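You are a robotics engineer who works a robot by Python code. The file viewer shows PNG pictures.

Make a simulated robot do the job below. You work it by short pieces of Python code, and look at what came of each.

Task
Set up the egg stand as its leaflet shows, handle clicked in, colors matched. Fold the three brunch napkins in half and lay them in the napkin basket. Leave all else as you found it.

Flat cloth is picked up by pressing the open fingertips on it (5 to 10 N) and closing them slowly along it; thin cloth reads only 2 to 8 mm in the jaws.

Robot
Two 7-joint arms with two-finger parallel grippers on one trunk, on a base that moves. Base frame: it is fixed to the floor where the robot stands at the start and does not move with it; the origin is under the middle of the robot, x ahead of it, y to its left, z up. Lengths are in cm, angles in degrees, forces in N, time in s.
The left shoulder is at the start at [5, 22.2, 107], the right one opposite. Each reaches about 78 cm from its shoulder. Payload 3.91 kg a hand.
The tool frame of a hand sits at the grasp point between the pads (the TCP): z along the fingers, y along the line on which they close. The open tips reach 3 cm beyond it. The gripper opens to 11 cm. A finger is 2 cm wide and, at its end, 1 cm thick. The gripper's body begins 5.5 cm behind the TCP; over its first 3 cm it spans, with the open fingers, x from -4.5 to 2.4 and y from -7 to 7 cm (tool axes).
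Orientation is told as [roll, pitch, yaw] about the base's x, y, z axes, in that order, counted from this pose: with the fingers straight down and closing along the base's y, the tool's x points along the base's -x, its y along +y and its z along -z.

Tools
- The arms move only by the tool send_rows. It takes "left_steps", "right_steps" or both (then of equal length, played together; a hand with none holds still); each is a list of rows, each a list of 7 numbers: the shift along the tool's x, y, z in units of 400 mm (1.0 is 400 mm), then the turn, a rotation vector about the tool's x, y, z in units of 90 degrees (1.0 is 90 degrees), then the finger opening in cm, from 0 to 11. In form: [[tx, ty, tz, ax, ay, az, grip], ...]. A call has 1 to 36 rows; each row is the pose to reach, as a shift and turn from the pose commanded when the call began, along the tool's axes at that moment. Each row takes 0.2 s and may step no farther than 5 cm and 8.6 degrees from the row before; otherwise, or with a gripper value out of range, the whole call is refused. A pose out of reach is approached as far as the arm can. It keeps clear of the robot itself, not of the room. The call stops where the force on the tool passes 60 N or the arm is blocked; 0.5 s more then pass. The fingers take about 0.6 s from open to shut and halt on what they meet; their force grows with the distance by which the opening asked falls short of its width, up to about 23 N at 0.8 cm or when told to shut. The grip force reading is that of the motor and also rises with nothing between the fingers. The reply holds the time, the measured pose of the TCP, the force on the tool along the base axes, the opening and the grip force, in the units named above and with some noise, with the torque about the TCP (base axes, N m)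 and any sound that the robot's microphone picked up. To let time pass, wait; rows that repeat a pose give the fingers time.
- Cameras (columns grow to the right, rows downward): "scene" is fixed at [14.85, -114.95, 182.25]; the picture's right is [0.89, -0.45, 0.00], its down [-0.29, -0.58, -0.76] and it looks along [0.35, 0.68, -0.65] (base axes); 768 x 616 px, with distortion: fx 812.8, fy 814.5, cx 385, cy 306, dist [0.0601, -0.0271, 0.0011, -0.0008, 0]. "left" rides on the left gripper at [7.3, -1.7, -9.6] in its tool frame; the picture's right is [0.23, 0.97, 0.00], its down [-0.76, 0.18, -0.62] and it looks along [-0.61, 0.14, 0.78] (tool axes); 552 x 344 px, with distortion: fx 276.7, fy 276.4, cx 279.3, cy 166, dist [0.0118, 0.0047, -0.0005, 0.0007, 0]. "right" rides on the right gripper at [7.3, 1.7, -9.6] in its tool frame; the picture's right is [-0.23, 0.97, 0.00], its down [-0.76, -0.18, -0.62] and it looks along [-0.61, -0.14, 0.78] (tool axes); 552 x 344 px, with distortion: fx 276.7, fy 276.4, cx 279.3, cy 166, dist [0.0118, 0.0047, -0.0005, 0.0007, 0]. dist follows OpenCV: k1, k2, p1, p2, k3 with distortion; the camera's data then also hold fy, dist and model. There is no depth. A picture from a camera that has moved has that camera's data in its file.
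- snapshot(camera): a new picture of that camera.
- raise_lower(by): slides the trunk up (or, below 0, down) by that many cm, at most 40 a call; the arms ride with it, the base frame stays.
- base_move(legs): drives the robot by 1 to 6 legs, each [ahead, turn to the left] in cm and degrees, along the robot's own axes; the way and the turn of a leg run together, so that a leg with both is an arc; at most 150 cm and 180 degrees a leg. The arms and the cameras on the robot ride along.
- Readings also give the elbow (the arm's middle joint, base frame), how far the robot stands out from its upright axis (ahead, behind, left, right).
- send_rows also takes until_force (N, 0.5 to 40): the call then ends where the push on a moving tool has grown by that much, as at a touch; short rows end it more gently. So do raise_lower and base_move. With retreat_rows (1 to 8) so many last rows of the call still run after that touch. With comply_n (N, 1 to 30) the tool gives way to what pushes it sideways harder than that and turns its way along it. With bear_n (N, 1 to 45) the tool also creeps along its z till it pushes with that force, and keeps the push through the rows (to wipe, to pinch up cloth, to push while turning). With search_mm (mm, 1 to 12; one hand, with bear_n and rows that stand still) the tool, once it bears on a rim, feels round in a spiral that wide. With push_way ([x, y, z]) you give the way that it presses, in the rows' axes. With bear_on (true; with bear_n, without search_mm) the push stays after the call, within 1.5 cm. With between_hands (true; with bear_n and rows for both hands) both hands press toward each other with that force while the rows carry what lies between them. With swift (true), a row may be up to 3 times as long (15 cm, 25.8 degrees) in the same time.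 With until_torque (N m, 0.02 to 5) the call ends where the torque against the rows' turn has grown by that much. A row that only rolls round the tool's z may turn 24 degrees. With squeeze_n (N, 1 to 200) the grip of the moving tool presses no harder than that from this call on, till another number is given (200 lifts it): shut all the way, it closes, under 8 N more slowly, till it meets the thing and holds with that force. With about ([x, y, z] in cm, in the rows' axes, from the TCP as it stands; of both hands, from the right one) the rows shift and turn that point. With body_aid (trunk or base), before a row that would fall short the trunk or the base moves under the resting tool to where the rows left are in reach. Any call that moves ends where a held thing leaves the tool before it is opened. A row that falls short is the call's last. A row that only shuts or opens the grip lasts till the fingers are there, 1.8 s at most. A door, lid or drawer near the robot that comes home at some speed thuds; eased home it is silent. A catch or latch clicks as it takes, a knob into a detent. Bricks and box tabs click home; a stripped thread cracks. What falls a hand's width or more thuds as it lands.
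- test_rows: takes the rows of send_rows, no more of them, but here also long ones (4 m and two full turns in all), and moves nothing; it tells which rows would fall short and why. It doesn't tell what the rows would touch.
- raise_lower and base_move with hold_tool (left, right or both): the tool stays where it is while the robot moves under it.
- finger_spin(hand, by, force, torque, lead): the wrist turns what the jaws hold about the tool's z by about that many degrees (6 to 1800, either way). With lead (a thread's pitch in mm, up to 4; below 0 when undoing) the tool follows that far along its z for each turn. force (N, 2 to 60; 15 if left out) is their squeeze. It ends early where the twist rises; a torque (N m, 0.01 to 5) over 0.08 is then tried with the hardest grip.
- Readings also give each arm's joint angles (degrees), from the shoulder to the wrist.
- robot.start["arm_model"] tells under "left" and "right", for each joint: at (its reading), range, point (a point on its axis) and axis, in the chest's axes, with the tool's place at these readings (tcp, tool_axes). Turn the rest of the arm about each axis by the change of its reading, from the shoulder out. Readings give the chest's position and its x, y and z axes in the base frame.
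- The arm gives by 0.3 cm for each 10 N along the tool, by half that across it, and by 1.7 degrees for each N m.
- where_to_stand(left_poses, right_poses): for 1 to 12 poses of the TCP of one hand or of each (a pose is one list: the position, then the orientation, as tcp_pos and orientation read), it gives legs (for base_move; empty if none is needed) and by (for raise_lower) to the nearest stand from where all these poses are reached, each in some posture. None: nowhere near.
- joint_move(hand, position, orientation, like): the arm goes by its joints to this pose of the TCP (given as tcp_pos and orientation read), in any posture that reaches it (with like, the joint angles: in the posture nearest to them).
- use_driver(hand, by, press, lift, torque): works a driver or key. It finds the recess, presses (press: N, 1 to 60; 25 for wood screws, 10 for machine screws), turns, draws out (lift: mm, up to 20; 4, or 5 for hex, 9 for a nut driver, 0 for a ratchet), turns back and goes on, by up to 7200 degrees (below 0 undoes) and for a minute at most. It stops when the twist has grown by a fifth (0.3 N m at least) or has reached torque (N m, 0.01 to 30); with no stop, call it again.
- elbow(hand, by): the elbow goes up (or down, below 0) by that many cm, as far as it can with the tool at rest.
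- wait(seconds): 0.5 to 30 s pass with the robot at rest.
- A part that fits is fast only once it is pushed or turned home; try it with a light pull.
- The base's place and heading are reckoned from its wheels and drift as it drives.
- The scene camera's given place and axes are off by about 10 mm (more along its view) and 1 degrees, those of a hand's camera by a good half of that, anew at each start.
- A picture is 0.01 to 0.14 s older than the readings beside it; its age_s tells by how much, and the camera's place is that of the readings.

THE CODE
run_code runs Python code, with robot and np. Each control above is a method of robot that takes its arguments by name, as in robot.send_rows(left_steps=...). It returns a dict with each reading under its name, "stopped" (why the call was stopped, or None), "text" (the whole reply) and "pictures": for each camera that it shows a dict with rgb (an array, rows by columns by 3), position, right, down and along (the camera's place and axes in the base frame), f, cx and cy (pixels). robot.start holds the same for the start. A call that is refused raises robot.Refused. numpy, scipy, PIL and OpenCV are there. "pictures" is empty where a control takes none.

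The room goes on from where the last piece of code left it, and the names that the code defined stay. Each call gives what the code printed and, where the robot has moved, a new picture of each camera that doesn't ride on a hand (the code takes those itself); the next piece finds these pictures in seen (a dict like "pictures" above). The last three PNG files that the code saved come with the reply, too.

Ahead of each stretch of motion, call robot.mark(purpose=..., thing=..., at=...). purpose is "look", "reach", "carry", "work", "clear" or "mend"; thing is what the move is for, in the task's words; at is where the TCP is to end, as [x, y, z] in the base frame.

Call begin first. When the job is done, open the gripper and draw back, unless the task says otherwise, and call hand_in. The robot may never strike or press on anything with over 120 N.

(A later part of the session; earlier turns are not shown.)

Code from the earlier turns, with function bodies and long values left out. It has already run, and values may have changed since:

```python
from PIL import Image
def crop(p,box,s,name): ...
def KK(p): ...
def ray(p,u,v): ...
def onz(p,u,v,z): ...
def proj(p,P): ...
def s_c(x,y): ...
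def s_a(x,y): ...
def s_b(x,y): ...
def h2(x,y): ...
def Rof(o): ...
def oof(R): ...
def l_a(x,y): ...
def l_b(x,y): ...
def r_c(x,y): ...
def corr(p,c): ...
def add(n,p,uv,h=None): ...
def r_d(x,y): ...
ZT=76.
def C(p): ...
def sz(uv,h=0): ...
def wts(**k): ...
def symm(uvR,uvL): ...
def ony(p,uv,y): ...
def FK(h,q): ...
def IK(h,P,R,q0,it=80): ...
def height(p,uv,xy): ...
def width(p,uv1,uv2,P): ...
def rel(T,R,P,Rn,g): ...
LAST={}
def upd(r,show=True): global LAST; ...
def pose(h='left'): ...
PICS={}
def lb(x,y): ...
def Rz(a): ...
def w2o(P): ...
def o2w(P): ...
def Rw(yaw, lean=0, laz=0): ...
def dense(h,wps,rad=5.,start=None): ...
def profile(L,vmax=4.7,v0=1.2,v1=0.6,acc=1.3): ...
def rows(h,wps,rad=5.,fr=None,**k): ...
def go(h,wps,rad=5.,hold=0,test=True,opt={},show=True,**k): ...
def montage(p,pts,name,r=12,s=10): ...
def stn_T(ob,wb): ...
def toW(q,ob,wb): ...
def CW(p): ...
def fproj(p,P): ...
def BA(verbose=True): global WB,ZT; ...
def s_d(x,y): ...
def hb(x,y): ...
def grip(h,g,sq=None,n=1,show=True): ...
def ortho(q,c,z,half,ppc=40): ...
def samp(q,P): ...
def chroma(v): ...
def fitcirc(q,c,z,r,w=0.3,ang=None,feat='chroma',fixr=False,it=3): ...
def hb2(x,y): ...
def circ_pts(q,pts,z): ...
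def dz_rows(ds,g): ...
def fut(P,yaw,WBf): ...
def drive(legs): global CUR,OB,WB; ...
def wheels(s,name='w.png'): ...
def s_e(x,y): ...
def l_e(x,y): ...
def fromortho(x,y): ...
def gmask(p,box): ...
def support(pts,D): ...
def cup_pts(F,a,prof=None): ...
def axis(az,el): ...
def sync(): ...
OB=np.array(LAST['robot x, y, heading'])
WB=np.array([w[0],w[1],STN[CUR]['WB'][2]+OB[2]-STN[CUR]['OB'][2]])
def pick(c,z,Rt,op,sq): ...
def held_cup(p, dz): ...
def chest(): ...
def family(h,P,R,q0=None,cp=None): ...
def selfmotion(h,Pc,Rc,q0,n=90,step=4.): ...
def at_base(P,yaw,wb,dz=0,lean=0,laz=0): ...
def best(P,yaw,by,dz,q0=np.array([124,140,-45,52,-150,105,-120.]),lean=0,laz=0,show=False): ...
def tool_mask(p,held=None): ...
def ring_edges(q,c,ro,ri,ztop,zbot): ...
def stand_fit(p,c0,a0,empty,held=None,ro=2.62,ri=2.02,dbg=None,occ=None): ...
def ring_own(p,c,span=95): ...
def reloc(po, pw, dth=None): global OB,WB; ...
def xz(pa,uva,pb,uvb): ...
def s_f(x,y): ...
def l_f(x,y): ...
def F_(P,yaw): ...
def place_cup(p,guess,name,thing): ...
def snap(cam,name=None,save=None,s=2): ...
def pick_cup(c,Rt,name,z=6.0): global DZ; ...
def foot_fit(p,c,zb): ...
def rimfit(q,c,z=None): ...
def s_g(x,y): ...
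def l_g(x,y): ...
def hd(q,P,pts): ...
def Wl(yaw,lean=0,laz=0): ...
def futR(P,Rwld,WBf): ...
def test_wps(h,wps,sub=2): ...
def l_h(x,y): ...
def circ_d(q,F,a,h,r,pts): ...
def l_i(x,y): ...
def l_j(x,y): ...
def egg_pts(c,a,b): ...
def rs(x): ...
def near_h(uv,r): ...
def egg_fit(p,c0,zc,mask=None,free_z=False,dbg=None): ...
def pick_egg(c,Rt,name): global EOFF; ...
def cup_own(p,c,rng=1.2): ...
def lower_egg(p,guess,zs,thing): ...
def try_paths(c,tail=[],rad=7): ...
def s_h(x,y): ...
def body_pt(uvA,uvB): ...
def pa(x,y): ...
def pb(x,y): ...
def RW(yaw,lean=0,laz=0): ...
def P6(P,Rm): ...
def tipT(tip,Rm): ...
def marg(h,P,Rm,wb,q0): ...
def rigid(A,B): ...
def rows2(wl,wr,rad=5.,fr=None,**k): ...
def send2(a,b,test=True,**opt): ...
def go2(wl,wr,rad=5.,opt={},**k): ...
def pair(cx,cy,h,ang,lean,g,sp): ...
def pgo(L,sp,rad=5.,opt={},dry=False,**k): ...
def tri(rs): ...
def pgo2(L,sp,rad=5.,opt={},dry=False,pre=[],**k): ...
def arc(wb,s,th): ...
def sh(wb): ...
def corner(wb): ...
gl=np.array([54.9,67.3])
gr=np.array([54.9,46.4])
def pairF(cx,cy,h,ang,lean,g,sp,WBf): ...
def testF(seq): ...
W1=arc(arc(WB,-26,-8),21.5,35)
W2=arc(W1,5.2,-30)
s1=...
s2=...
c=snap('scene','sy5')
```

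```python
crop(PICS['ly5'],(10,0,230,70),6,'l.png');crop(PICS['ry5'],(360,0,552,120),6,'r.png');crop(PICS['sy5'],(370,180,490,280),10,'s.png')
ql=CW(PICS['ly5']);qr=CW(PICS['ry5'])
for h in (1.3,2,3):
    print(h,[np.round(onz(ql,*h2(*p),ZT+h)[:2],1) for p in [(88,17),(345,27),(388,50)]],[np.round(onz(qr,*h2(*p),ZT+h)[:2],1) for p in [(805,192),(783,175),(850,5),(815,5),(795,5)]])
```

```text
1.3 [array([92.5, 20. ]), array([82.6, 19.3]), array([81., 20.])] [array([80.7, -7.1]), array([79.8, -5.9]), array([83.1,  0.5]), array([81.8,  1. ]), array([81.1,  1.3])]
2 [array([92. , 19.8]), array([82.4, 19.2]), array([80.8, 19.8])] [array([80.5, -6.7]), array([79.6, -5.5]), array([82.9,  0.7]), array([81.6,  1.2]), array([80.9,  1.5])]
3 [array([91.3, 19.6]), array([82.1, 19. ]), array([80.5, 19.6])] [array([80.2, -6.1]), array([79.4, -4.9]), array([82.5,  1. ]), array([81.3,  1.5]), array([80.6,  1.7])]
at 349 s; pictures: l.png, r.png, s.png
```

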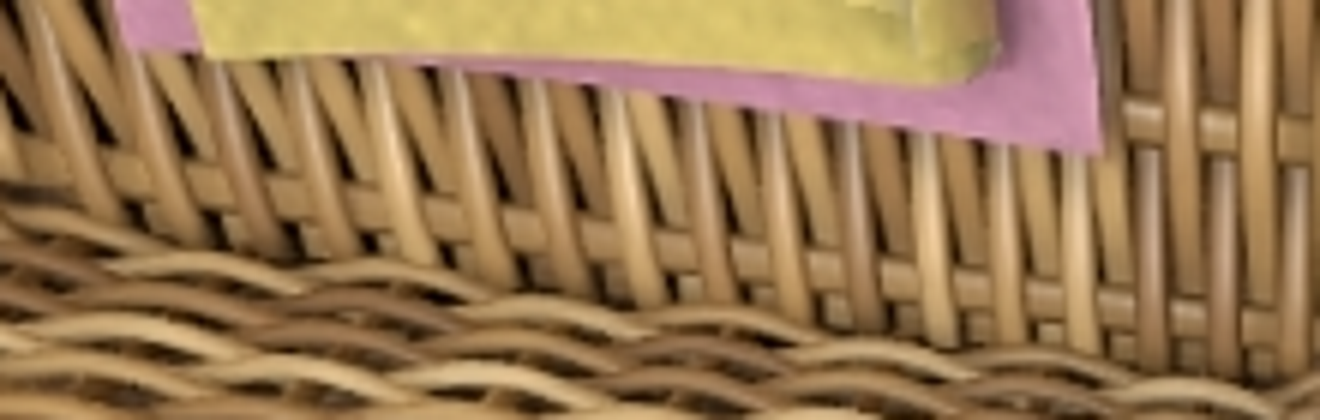

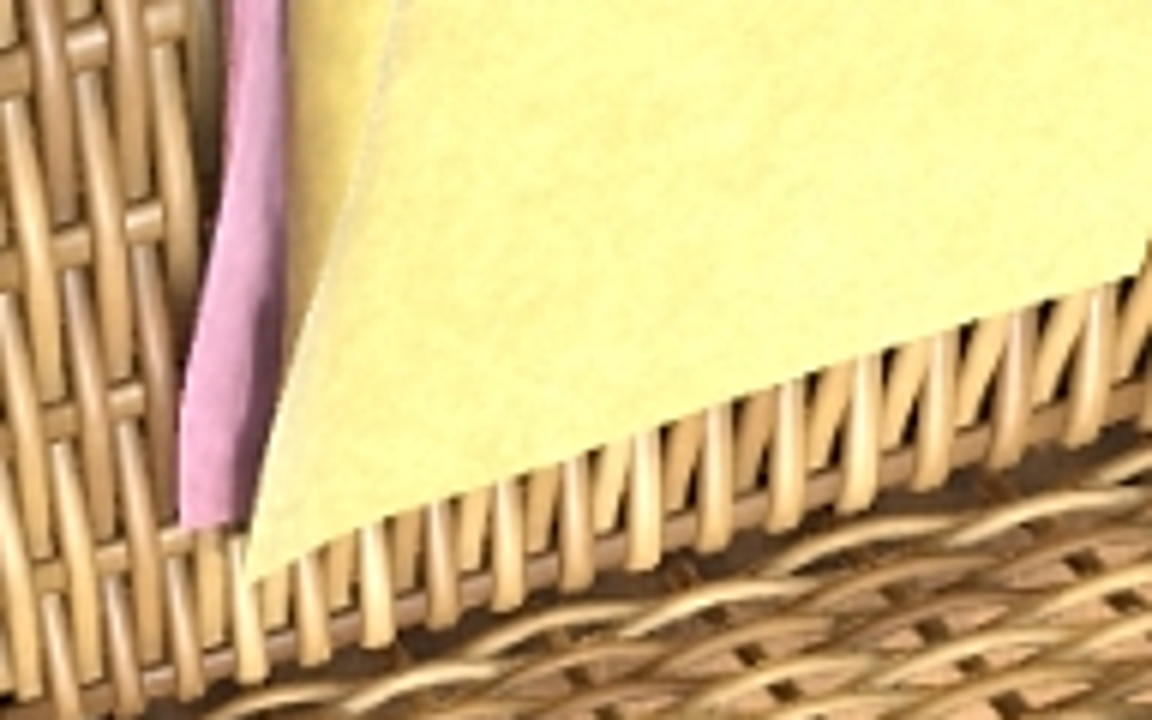

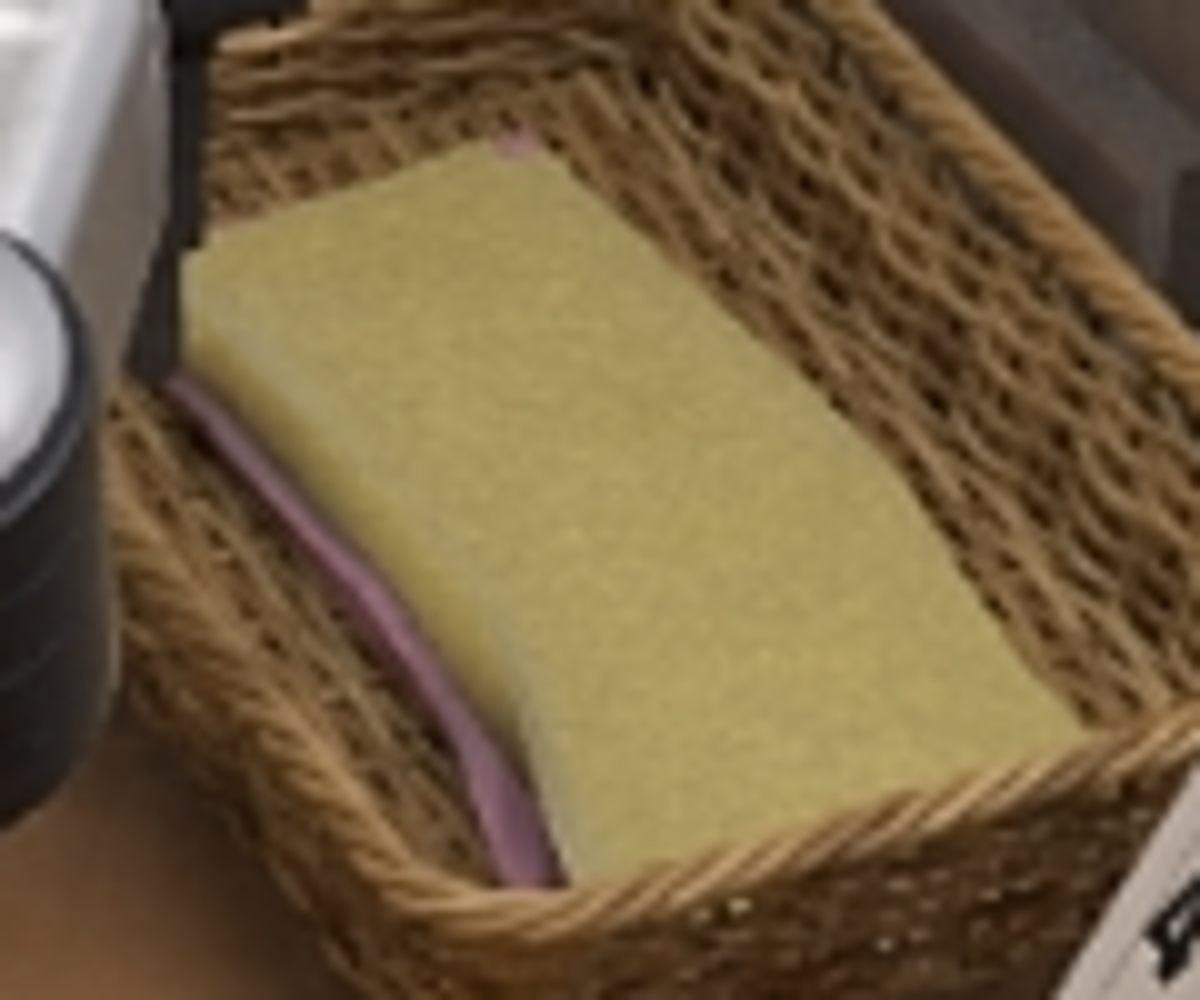

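```python
qs=C(PICS['sy5'])
def s10(x,y): return (370+x/10-.5,180+y/10-.5)
for h in (1.3,2.3,3.3):
    print('h',h)
    print(' far  ',[tuple(np.round(onz(qs,*s10(*p),ZT+h)[:2],1).tolist()) for p in [(487,137),(548,150),(700,290),(895,465),(990,610),(1090,735)]])
    print(' crest',[tuple(np.round(onz(qs,*s10(*p),ZT+h)[:2],1).tolist()) for p in [(230,310),(370,450),(480,580),(520,660),(530,750),(570,880)]])
    print(' low  ',[tuple(np.round(onz(qs,*s10(*p),ZT+h)[:2],1).tolist()) for p in [(190,370),(300,490),(400,610),(470,700),(520,750)]])
    print(' pink ',[tuple(np.round(onz(qs,*s10(*p),ZT+h)[:2],1).tolist()) for p in [(165,385),(300,530),(400,650),(460,750),(500,880)]])
    print(' R crest',[tuple(np.round(onz(qr,360+p[0]/6-.5,p[1]/6-.5,ZT+h)[:2],1).tolist()) for p in [(405,0),(360,190),(300,340),(250,580)]],'R low',[tuple(np.round(onz(qr,360+p[0]/6-.5,p[1]/6-.5,ZT+h)[:2],1).tolist()) for p in [(287,0),(290,200),(285,350)]])
o=ortho(qs,(86.6,6.7),ZT+1.5,19,28);Image.fromarray(o).save('s.png')
crop(PICS['ly4'],(100,0,400,170),4,'l.png');crop(PICS['ly3'],(250,0,420,160),6,'r.png')
```

```text
h 1.3
 far   [(92.4, 19.9), (93.4, 18.8), (93.8, 12.5), (94.3, 4.9), (93.5, -0.4), (93.1, -5.0)]
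 crest [(84.1, 16.5), (84.4, 10.5), (84.3, 5.3), (83.7, 2.5), (82.5, -0.3), (81.1, -4.4)]
 low   [(82.3, 14.8), (82.4, 9.8), (82.3, 5.1), (82.1, 1.7), (82.3, -0.2)]
 pink  [(81.5, 14.6), (81.7, 8.6), (81.6, 3.9), (81.2, 0.4), (79.9, -3.8)]
 R crest [(83.3, 0.6), (82.6, -1.6), (81.7, -3.5), (80.6, -7.2)] R low [(81.9, 1.2), (81.7, -1.4), (81.5, -3.6)]
h 2.3
 far   [(91.7, 18.6), (92.7, 17.5), (93.0, 11.3), (93.6, 3.8), (92.7, -1.5), (92.4, -6.1)]
 crest [(83.4, 15.2), (83.7, 9.2), (83.6, 4.1), (83.1, 1.3), (81.8, -1.4), (80.5, -5.5)]
 low   [(81.6, 13.6), (81.7, 8.6), (81.6, 4.0), (81.5, 0.6), (81.6, -1.3)]
 pink  [(80.9, 13.3), (81.1, 7.4), (81.0, 2.8), (80.5, -0.8), (79.2, -4.8)]
 R crest [(82.9, 0.9), (82.3, -1.3), (81.4, -3.0), (80.4, -6.6)] R low [(81.5, 1.4), (81.4, -1.0), (81.2, -3.1)]
h 3.3
 far   [(90.9, 17.3), (91.9, 16.3), (92.3, 10.1), (92.8, 2.6), (92.0, -2.6), (91.6, -7.1)]
 crest [(82.7, 13.9), (83.1, 8.0), (83.0, 3.0), (82.4, 0.2), (81.2, -2.5), (79.9, -6.5)]
 low   [(81.0, 12.3), (81.1, 7.4), (81.0, 2.8), (80.9, -0.5), (81.0, -2.4)]
 pink  [(80.2, 12.1), (80.4, 6.2), (80.4, 1.6), (79.9, -1.9), (78.6, -5.9)]
 R crest [(82.5, 1.2), (81.9, -0.9), (81.0, -2.6), (80.1, -6.0)] R low [(81.2, 1.7), (81.1, -0.7), (80.8, -2.6)]
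at 349 s; pictures: s.png, l.png, r.png
```

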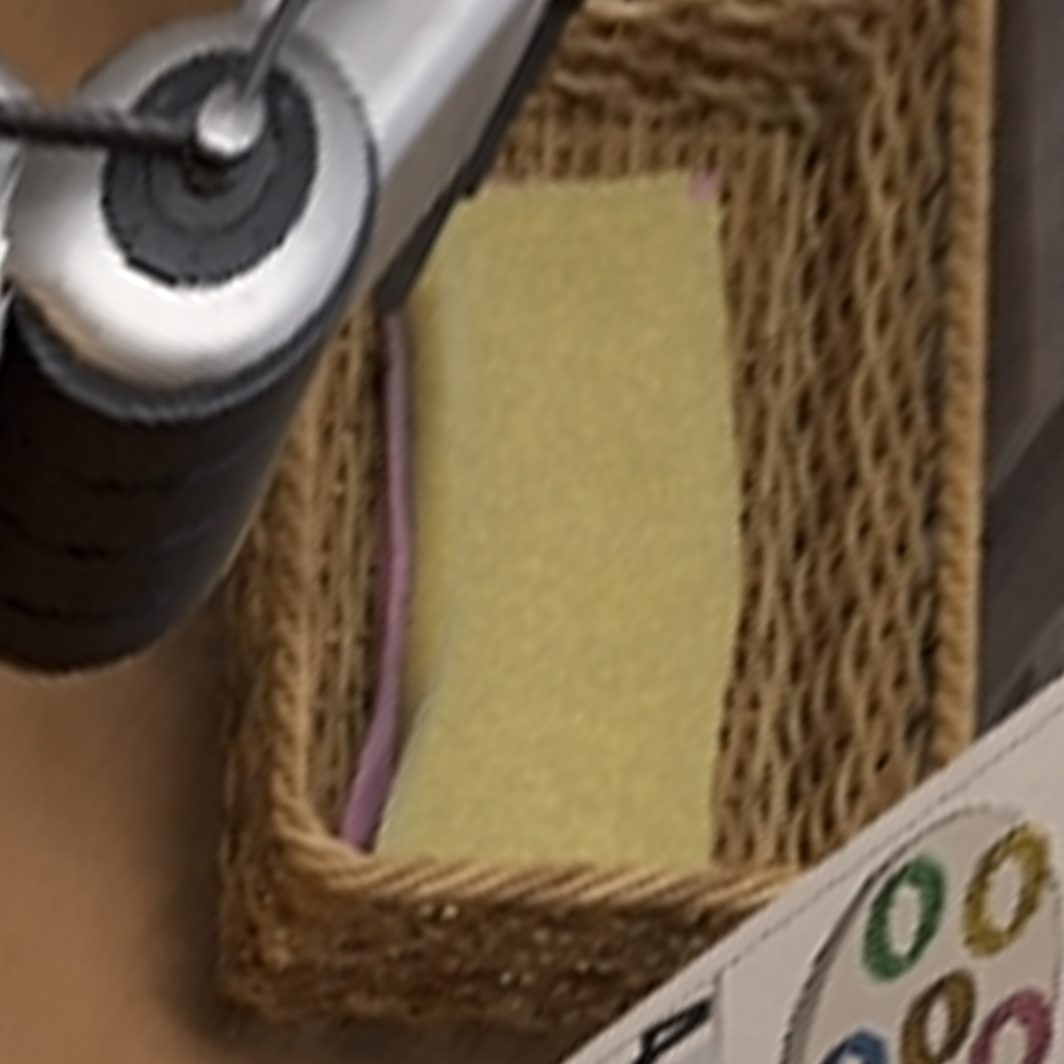

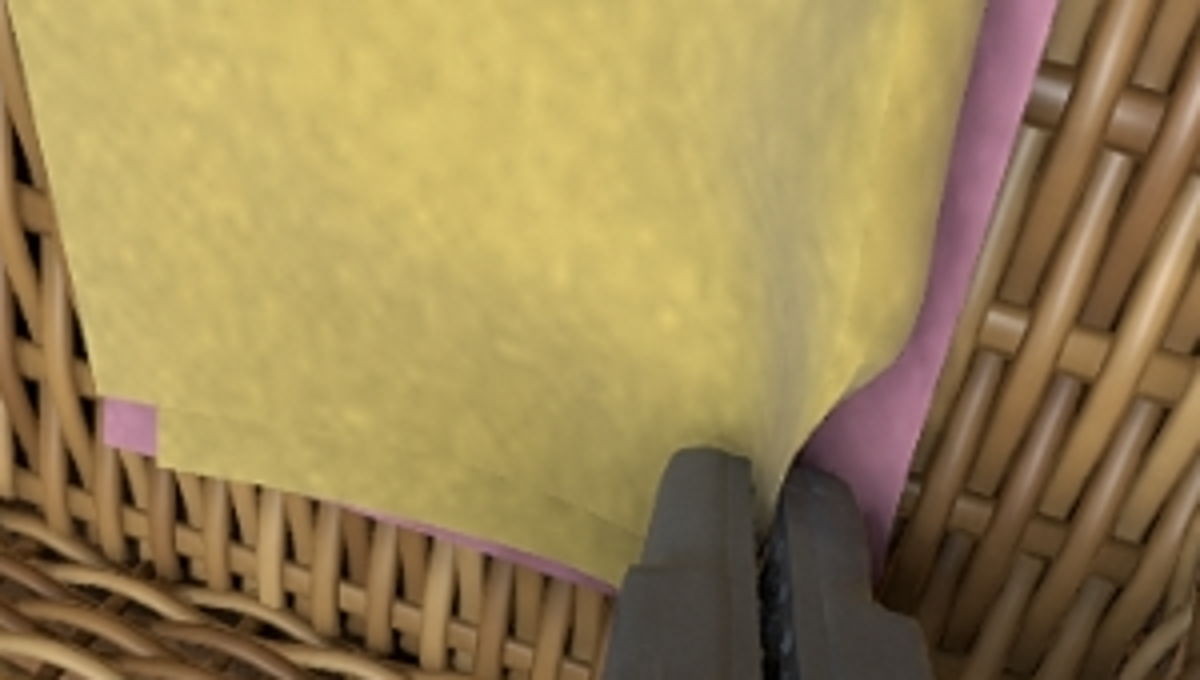

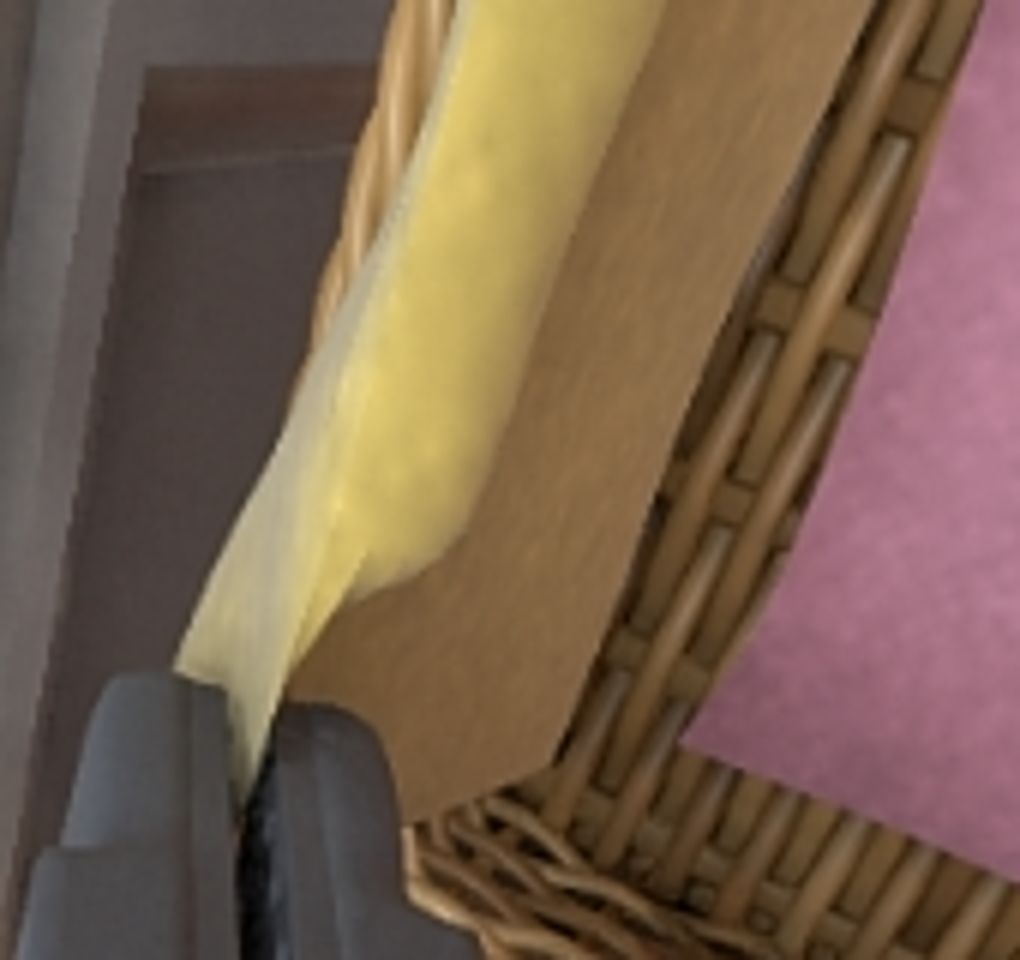

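```python
W1=arc(arc(WB,-20,-8),15.4,35.5);print(W1)
robot.mark(purpose='reach',thing='green napkin',at=[float(x) for x in w2o([54.9,67.3,81.1])])
drive([[-20,-8],[15.4,35.5]])
a=snap('left','lg0','l.png'); b=snap('right','rg0','r.png'); c=snap('scene','sg0'); crop(c,(340,140,520,300),6,'s.png')
```

```text
[18.4  14.06 27.66]
t 352.6 stop None | base [19.9, 13.14, 26.2] chest z 107.17
  left [59.85, 45.8, 94.61] [0.0, 0.1, 108.2] F [-1.4, 0.9, -1.9] gap 5.12 gf 0.1 q [91.5, 26.6, -79.9, 82.1, -90.2, 100.8, -42.5]
  right [66.56, 25.26, 94.71] [-0.1, -0.3, -71.7] F [-1.3, 0.8, -0.8] gap 5.11 gf 0.1 q [93.6, 27.4, -82.7, 89.7, -86.8, 99.2, -19.2]
  > stops so far: 1
WB guess [18.42 13.69 28.36]
at 353 s; pictures: scene, l.png, r.png, s.png
```

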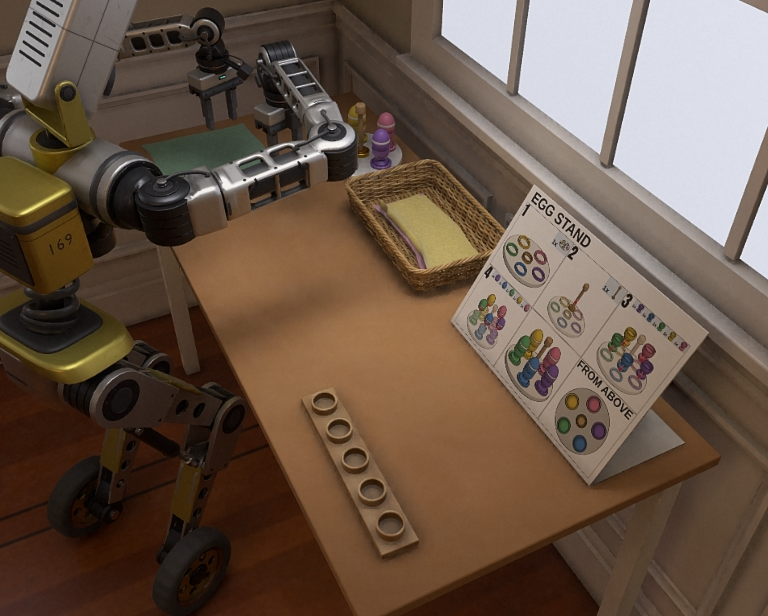

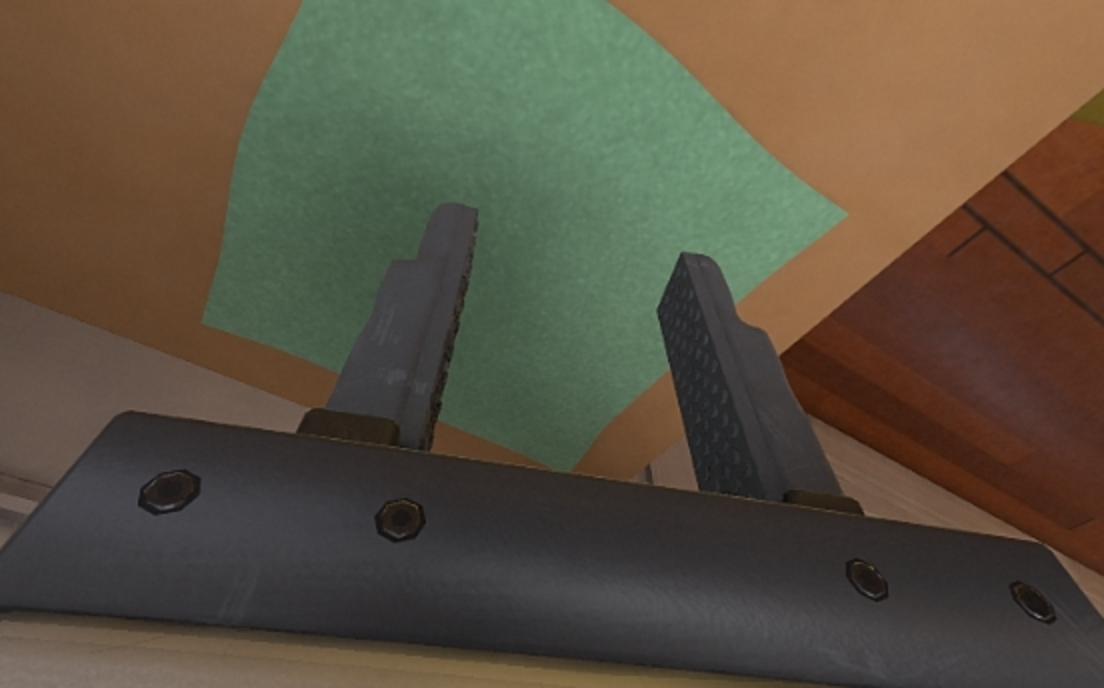

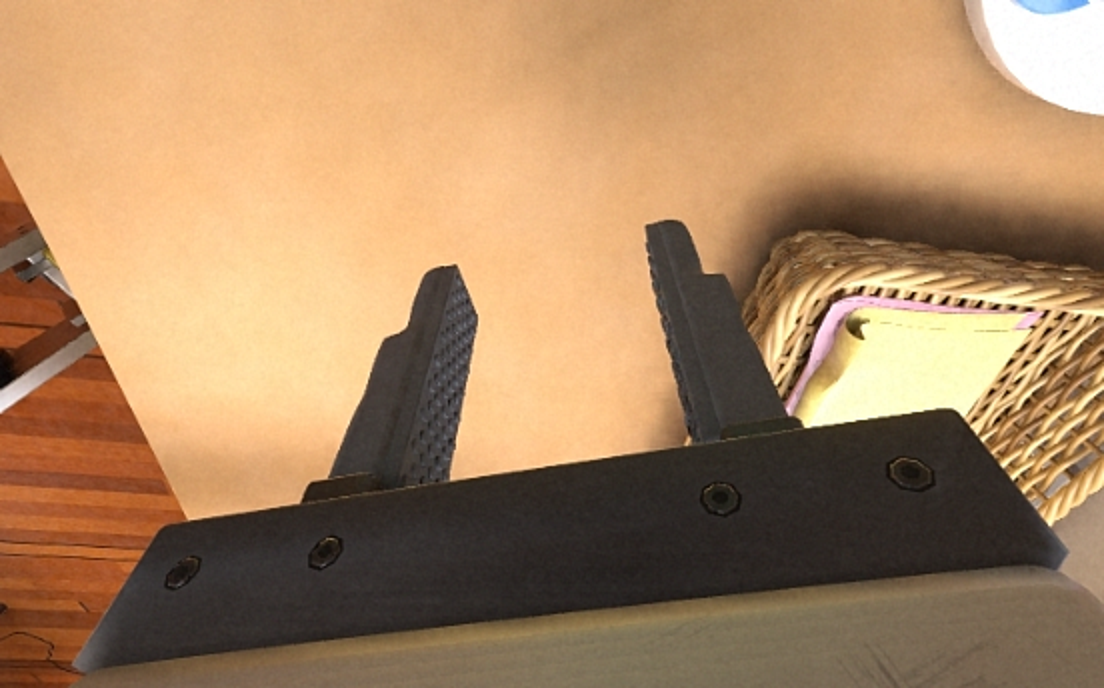

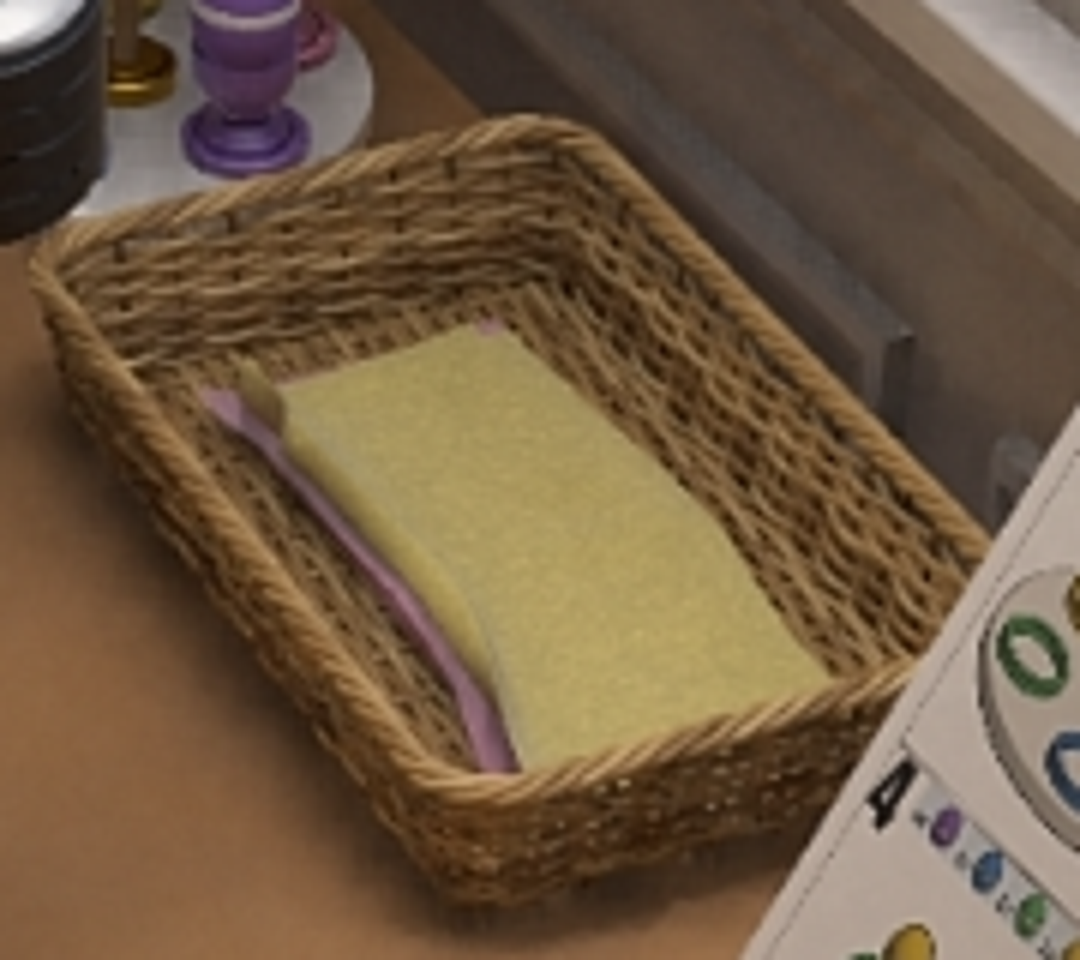

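```python
crop(PICS['rg0'],(380,130,540,225),8,'r.png');crop(PICS['sg0'],(365,185,415,235),20,'s.png')
print(LAST['robot x, y, heading'],OB)
ql=C(PICS['lg0'])
A=np.array([onz(ql,*h2(*p),ZT+0.2) for p in [(849,213),(202,322),(570,473)]]);print(A,[o2w(a) for a in A])
qr=C(PICS['rg0']);print([o2w(onz(qr,*h2(*p),ZT+1.1)) for p in [(1044,311),(838,299)]])
```

```text
[19.9, 13.14, 26.2] [19.9  13.14 26.2 ]
[[44.63 42.82 77.91]
 [71.52 67.43 77.91]
 [45.49 68.22 77.91]] [array([42.01, 44.28, 77.91]), array([67.96, 69.89, 77.91]), array([41.91, 69.69, 77.91])]
[array([93.79, 20.53, 78.81]), array([81.74, 19.83, 78.81])]
at 353 s; pictures: r.png, s.png
```

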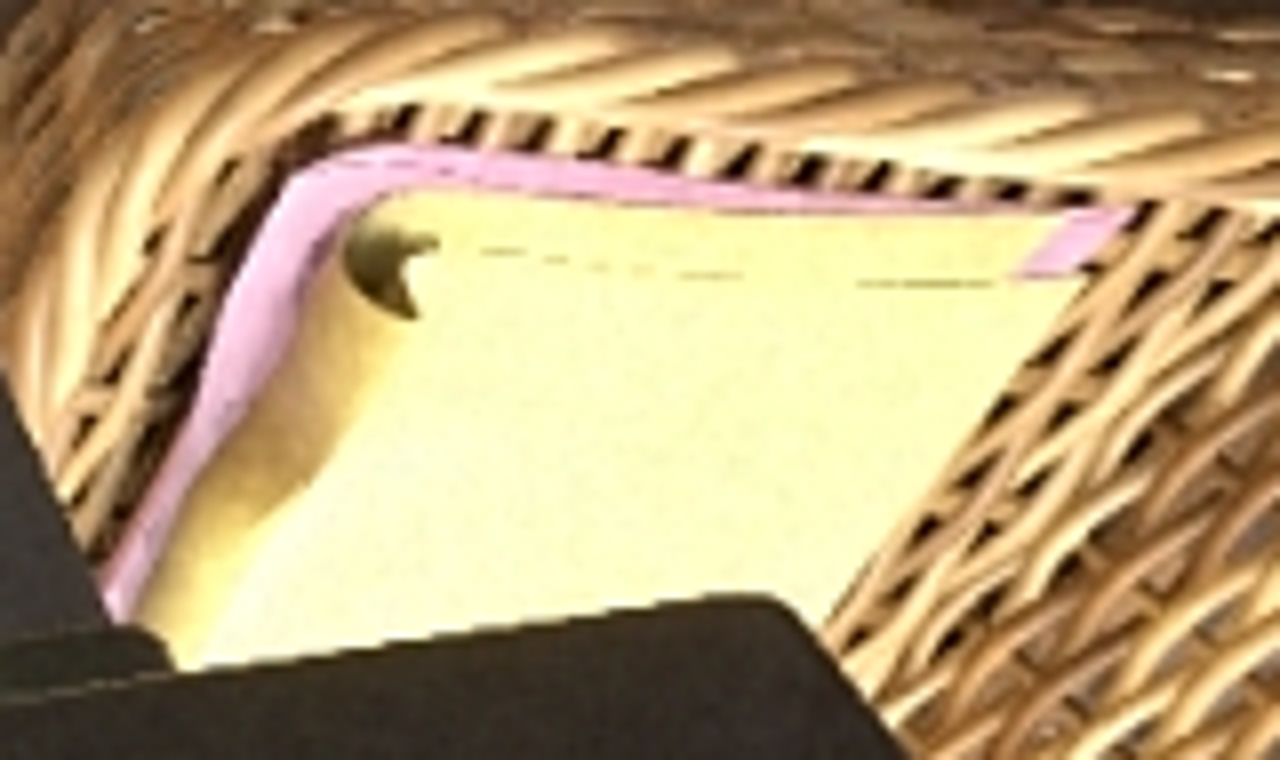

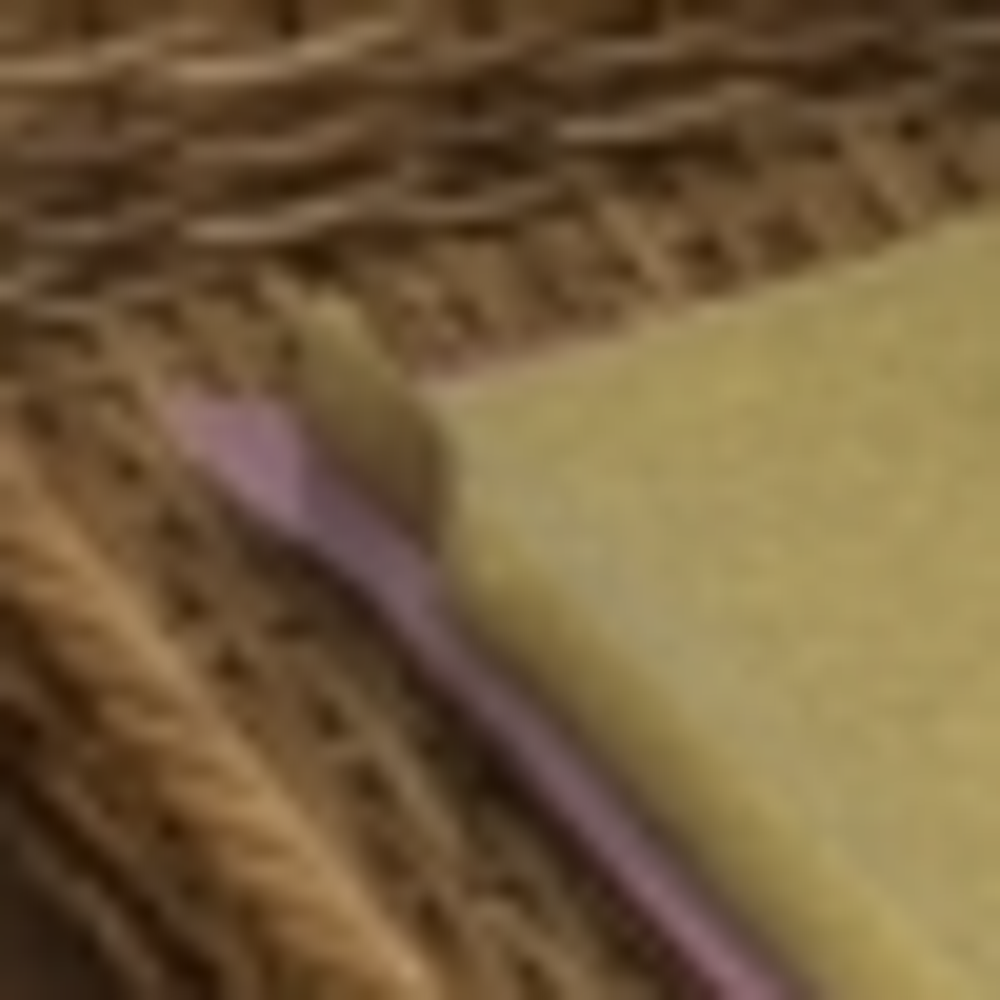

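```python
robot.mark(purpose='reach',thing='green napkin',at=[float(x) for x in pair(55,57,0.4,0,0,5.2,21.3)[0][0]])
r=pgo2([(55.5,55,10,2,0,5.2),(55,57,2.4,0,0,5.2)],21.3,v0=1.2,v1=0.7)
a=snap('left','lg1','l.png'); b=snap('right','rg1','r.png')
```

```text
9 rows
t 354.8 stop None | base [19.92, 13.15, 26.3] chest z 107.17
  left [58.47, 65.74, 83.13] [-0.1, 0.1, 88.0] F [-1.7, -0.1, -1.4] gap 5.12 gf 0.0 q [81.3, 35.9, -83.2, 56.4, -96.7, 87.5, -98.3]
  right [57.69, 44.41, 83.14] [0.0, -0.1, -91.8] F [-0.1, -1.4, -0.2] gap 5.11 gf 0.0 q [83.8, -12.4, -91.1, 52.1, -94.9, 86.6, 2.9]
  > left joints allow a turn about the tool's z of: [70.0, -270.0]
  > right joints allow a turn about the tool's z of: [170.0, -170.0]
  > stops so far: 1
at 355 s; pictures: scene, l.png, r.png
```

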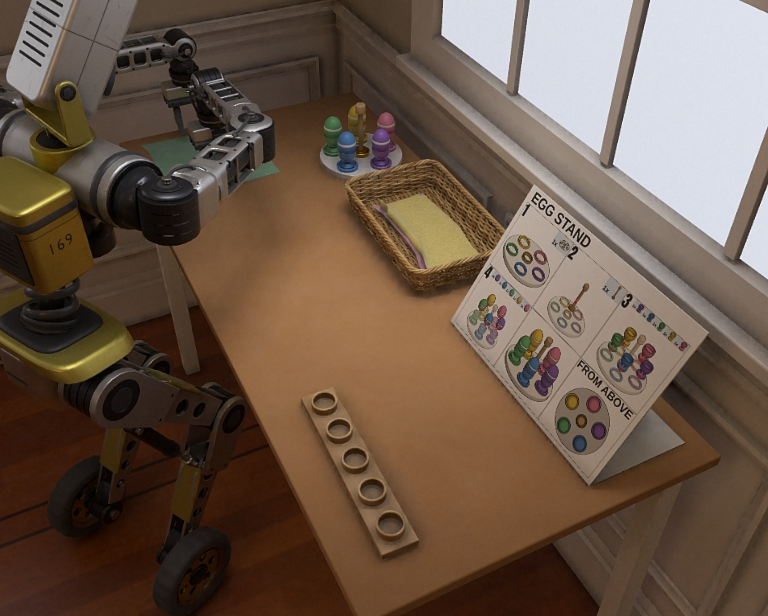

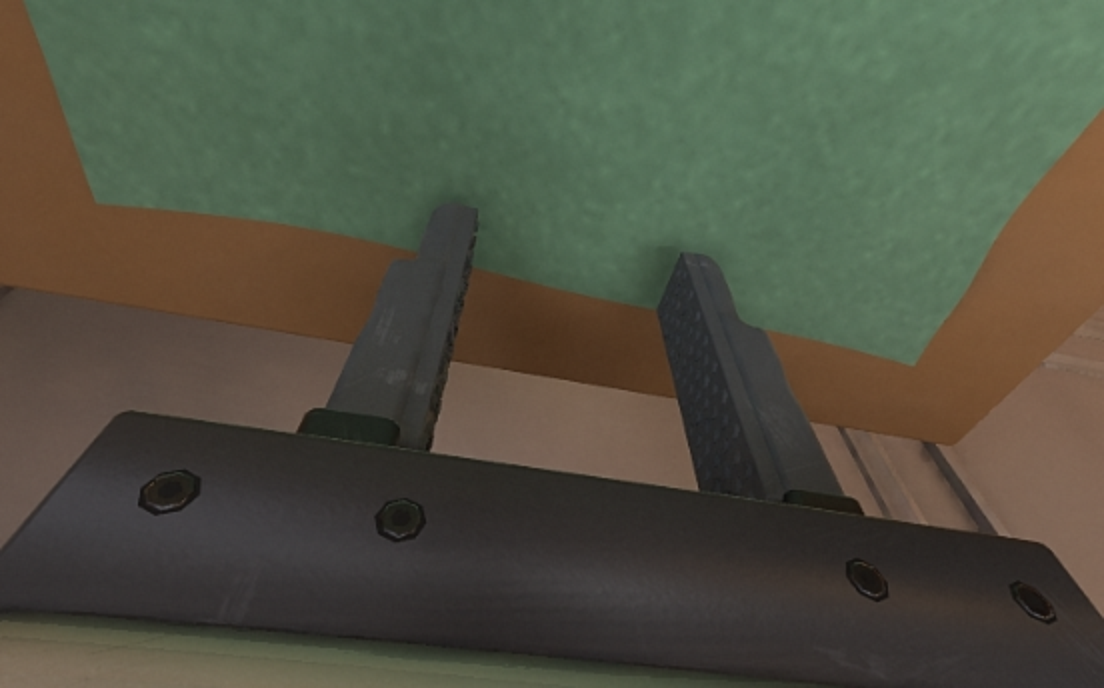

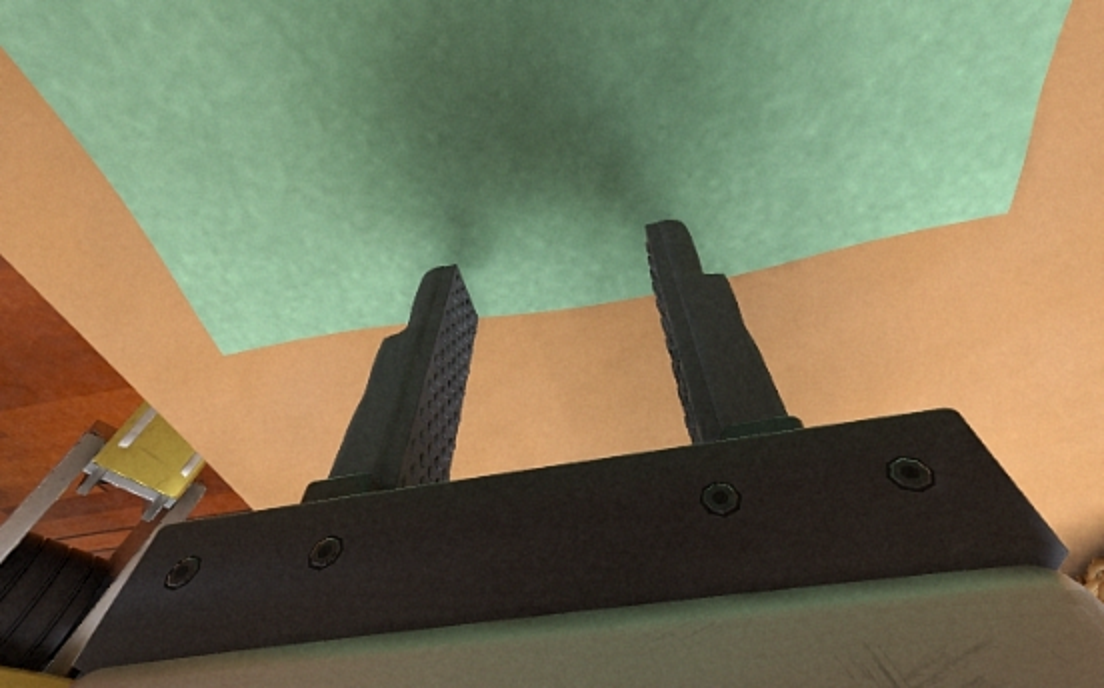

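```python
ql=C(PICS['lg1']);qr=C(PICS['rg1'])
A=[onz(ql,*h2(*p),ZT+0.3) for p in [(95,203),(914,366)]];B=[onz(qr,*h2(*p),ZT+0.3) for p in [(223,354),(1010,212)]]
mL=(A[0]+A[1])/2;mR=(B[0]+B[1])/2;print(A,B,mL,mR,np.linalg.norm(mL-mR),np.linalg.norm(A[0]-A[1]),np.linalg.norm(B[0]-B[1]))
u=(mL-mR)/np.linalg.norm(mL-mR);cc=(mL+mR)/2
GC=o2w(cc);GA=np.degrees(np.arctan2(u[1],u[0]))-90+WB[2]-OB[2];print(GC,GA)
assert np.linalg.norm(GC[:2]-[55,57])<0.8
robot.mark(purpose='reach',thing='green napkin',at=[float(x) for x in pair(GC[0],GC[1],0.4,GA,0,5.1,21.3)[0][0]])
r=pgo2([(GC[0],GC[1],0.45,GA,0,5.2)],21.3,v0=1.0,v1=0.4)
hold=[[0,0,0,0,0,0,5.2]]*4
r=send2(hold,hold,test=False,bear_n=8)
fl,fr_=r['left_ft_force'][2],r['right_ft_force'][2]
if 5.5<fl<11 and 5.5<fr_<11 and r['stopped'] is None:
    robot.mark(purpose='work',thing='green napkin',at=r['left_tcp_pos'])
    rw=[[0,0,0,0,0,0,g] for g in [4.7,4.3,3.9,3.5,3.1,2.7,2.3,1.9,1.5,0]]
    r=send2(rw,rw,test=False,bear_n=8)
a=snap('left','lg2','l.png'); b=snap('right','rg2','r.png')
```

```text
[array([71.59, 67.72, 78.01]), array([45.57, 68.78, 78.01])] [array([44.9 , 42.99, 78.01]), array([70.85, 41.81, 78.01])] [58.58 68.25 78.01] [57.88 42.4  78.01] 25.859857708567134 26.045845461557207 25.978370314796674
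[55.13 57.29 78.01] 0.6003815423664811
3 rows
t 355.9 stop None | base [19.92, 13.15, 26.3] chest z 107.17
  left [58.55, 65.95, 81.18] [0.4, -0.1, 88.4] F [-0.9, -0.1, -1.1] gap 5.12 gf 0.1 q [79.7, 34.8, -83.7, 54.1, -97.3, 85.6, -98.8]
  right [58.01, 44.71, 81.15] [0.0, 0.0, -91.8] F [-0.4, -1.2, 0.2] gap 5.11 gf 0.0 q [81.9, -13.7, -92.2, 48.9, -95.8, 84.6, 1.2]
  > left joints allow a turn about the tool's z of: [70.0, -270.0]
  > right joints allow a turn about the tool's z of: [170.0, -170.0]
  > stops so far: 1
t 356.8 stop None | base [19.92, 13.15, 26.3] chest z 107.18
  left [58.54, 65.94, 81.09] [0.0, -0.3, 88.5] F [-3.4, -0.3, 10.0] gap 5.12 gf 0.0 q [79.4, 34.7, -83.7, 53.9, -97.4, 85.2, -98.9]
  right [57.98, 44.7, 81.11] [0.1, 0.1, -91.8] F [0.7, -1.3, 7.0] gap 5.11 gf 0.1 q [81.7, -13.8, -92.3, 48.5, -95.9, 84.4, 1.0]
  > left joints allow a turn about the tool's z of: [70.0, -270.0]
  > right joints allow a turn about the tool's z of: [170.0, -170.0]
  > stops so far: 1
t 365.6 stop None | base [19.92, 13.15, 26.3] chest z 107.17
  left [58.52, 65.93, 81.09] [-0.1, -0.1, 88.5] F [-3.3, -0.1, 7.8] gap 0.69 gf 2.7 q [79.3, 34.9, -83.5, 54.1, -97.3, 85.1, -98.9]
  right [57.9, 44.7, 81.11] [0.0, 0.3, -91.7] F [-0.9, -1.4, 7.5] gap 0.2 gf 20.9 q [81.7, -13.6, -92.3, 48.9, -95.8, 84.3, 1.1]
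  > left joints allow a turn about the tool's z of: [70.0, -270.0]
  > right joints allow a turn about the tool's z of: [170.0, -170.0]
  > stops so far: 1
at 366 s; pictures: scene, l.png, r.png
```

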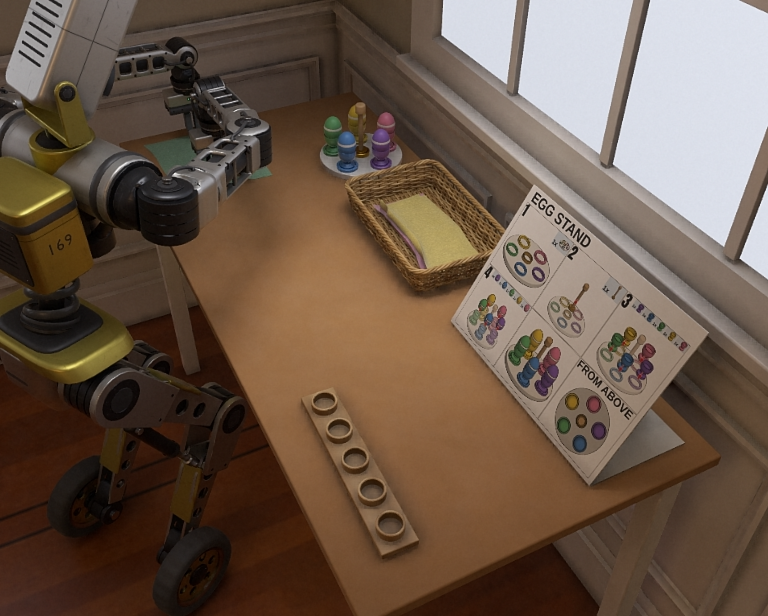

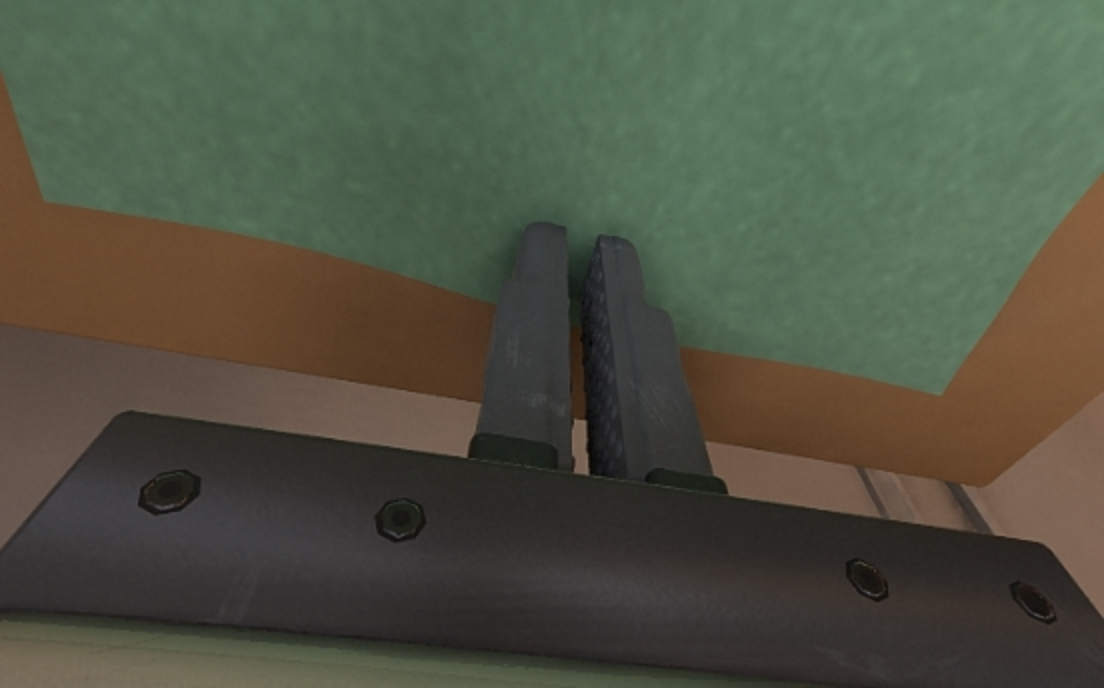

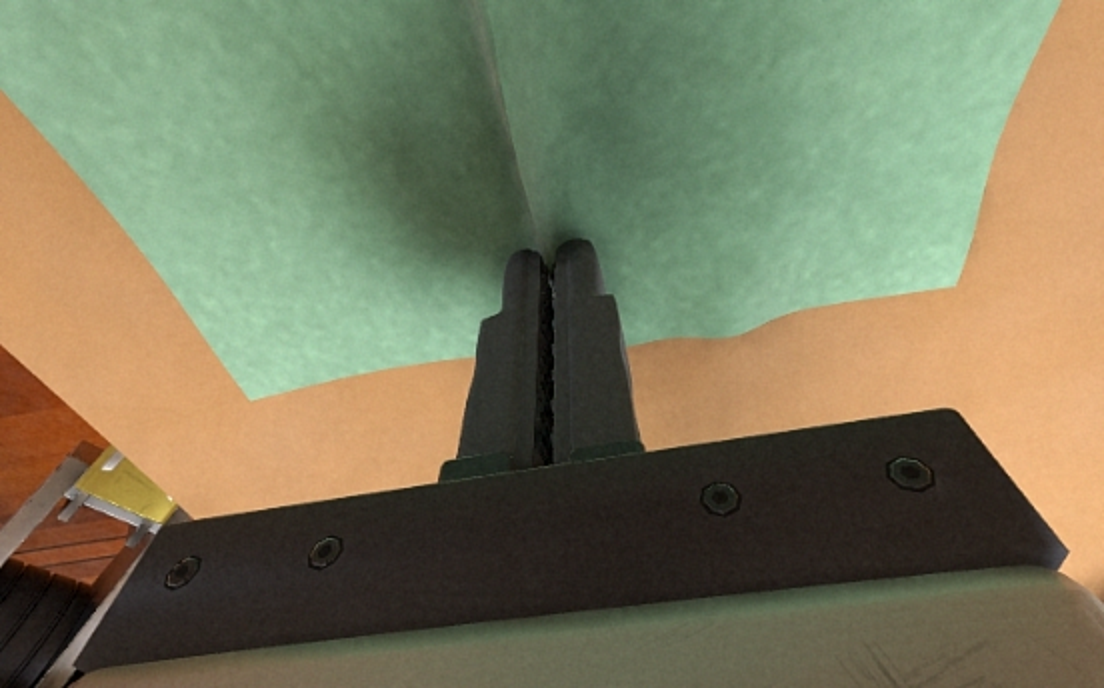

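```python
ql=C(PICS['lg2']);qr=C(PICS['rg2'])
A=[onz(ql,*h2(*p),ZT+0.3) for p in [(45,201),(943,395)]];B=[onz(qr,*h2(*p),ZT+0.3) for p in [(251,400),(956,286)]]
TL,TR=pose('left')[0],pose('right')[0];u=(TL-TR);u[2]=0;SP=np.linalg.norm(u);u/=SP;n=np.array([u[1],-u[0],0])
print([round(float((a_-TL)@n),2) for a_ in A],[round(float((b_-TR)@n),2) for b_ in B],SP,[round(float((a_-TL)@u),2) for a_ in A],[round(float((b_-TR)@u),2) for b_ in B])
print('edge',[(round(float((e-TL)@n),2),round(float((e-TL)@u),2)) for e in [onz(ql,*h2(*p),ZT+0.3) for p in [(495,302),(575,325),(682,350)]]])
print(LAST['text'])
crop(PICS['lg2'],(220,60,360,200),7,'l.png')
```

```text
[12.61, -12.49] [-11.08, 10.84] 21.239051297080106 [1.35, 2.05] [-2.46, -2.89]
edge [(1.72, 1.76), (-0.62, 2.03), (-3.91, 2.2)]
time_s: 365.6
left_tcp_pos: [58.52, 65.93, 81.09]
left_orientation: [-0.1, -0.1, 88.5]
left_ft_force: [-3.3, -0.1, 7.8]
left_mean force: [-3.15, -0.04, 7.88]
left_ft_torque: [0.04, -0.13, -0.08]
left_finger_gap: 0.69
left_gripper_force: 2.7
left_joint angles: [79.3, 34.9, -83.5, 54.1, -97.3, 85.1, -98.9]
left_elbow: [30.4, 60.3, 102.7]
right_tcp_pos: [57.9, 44.7, 81.11]
right_orientation: [0.0, 0.3, -91.7]
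right_ft_force: [-0.9, -1.4, 7.5]
right_mean force: [-0.7, -1.22, 7.98]
right_ft_torque: [0.35, -0.2, 0.13]
right_finger_gap: 0.2
right_gripper_force: 20.9
right_joint angles: [81.7, -13.6, -92.3, 48.9, -95.8, 84.3, 1.1]
right_elbow: [55.7, 16.1, 103.0]
left joints allow a turn about the tool's z of: [70.0, -270.0]
right joints allow a turn about the tool's z of: [170.0, -170.0]
trunk travel left (down, up): [-31.4, 16.9]
robot x, y, heading: [19.92, 13.15, 26.3]
stands out: [64.0, 29.0, 44.0, 29.0]
chest position: [20.0, 13.14, 107.17]
chest axes: [[0.896, 0.4441, 0.0016], [-0.4441, 0.896, 0.0005], [-0.0012, -0.0012, 1.0]]
stops so far: 1
at 366 s; pictures: l.png
```

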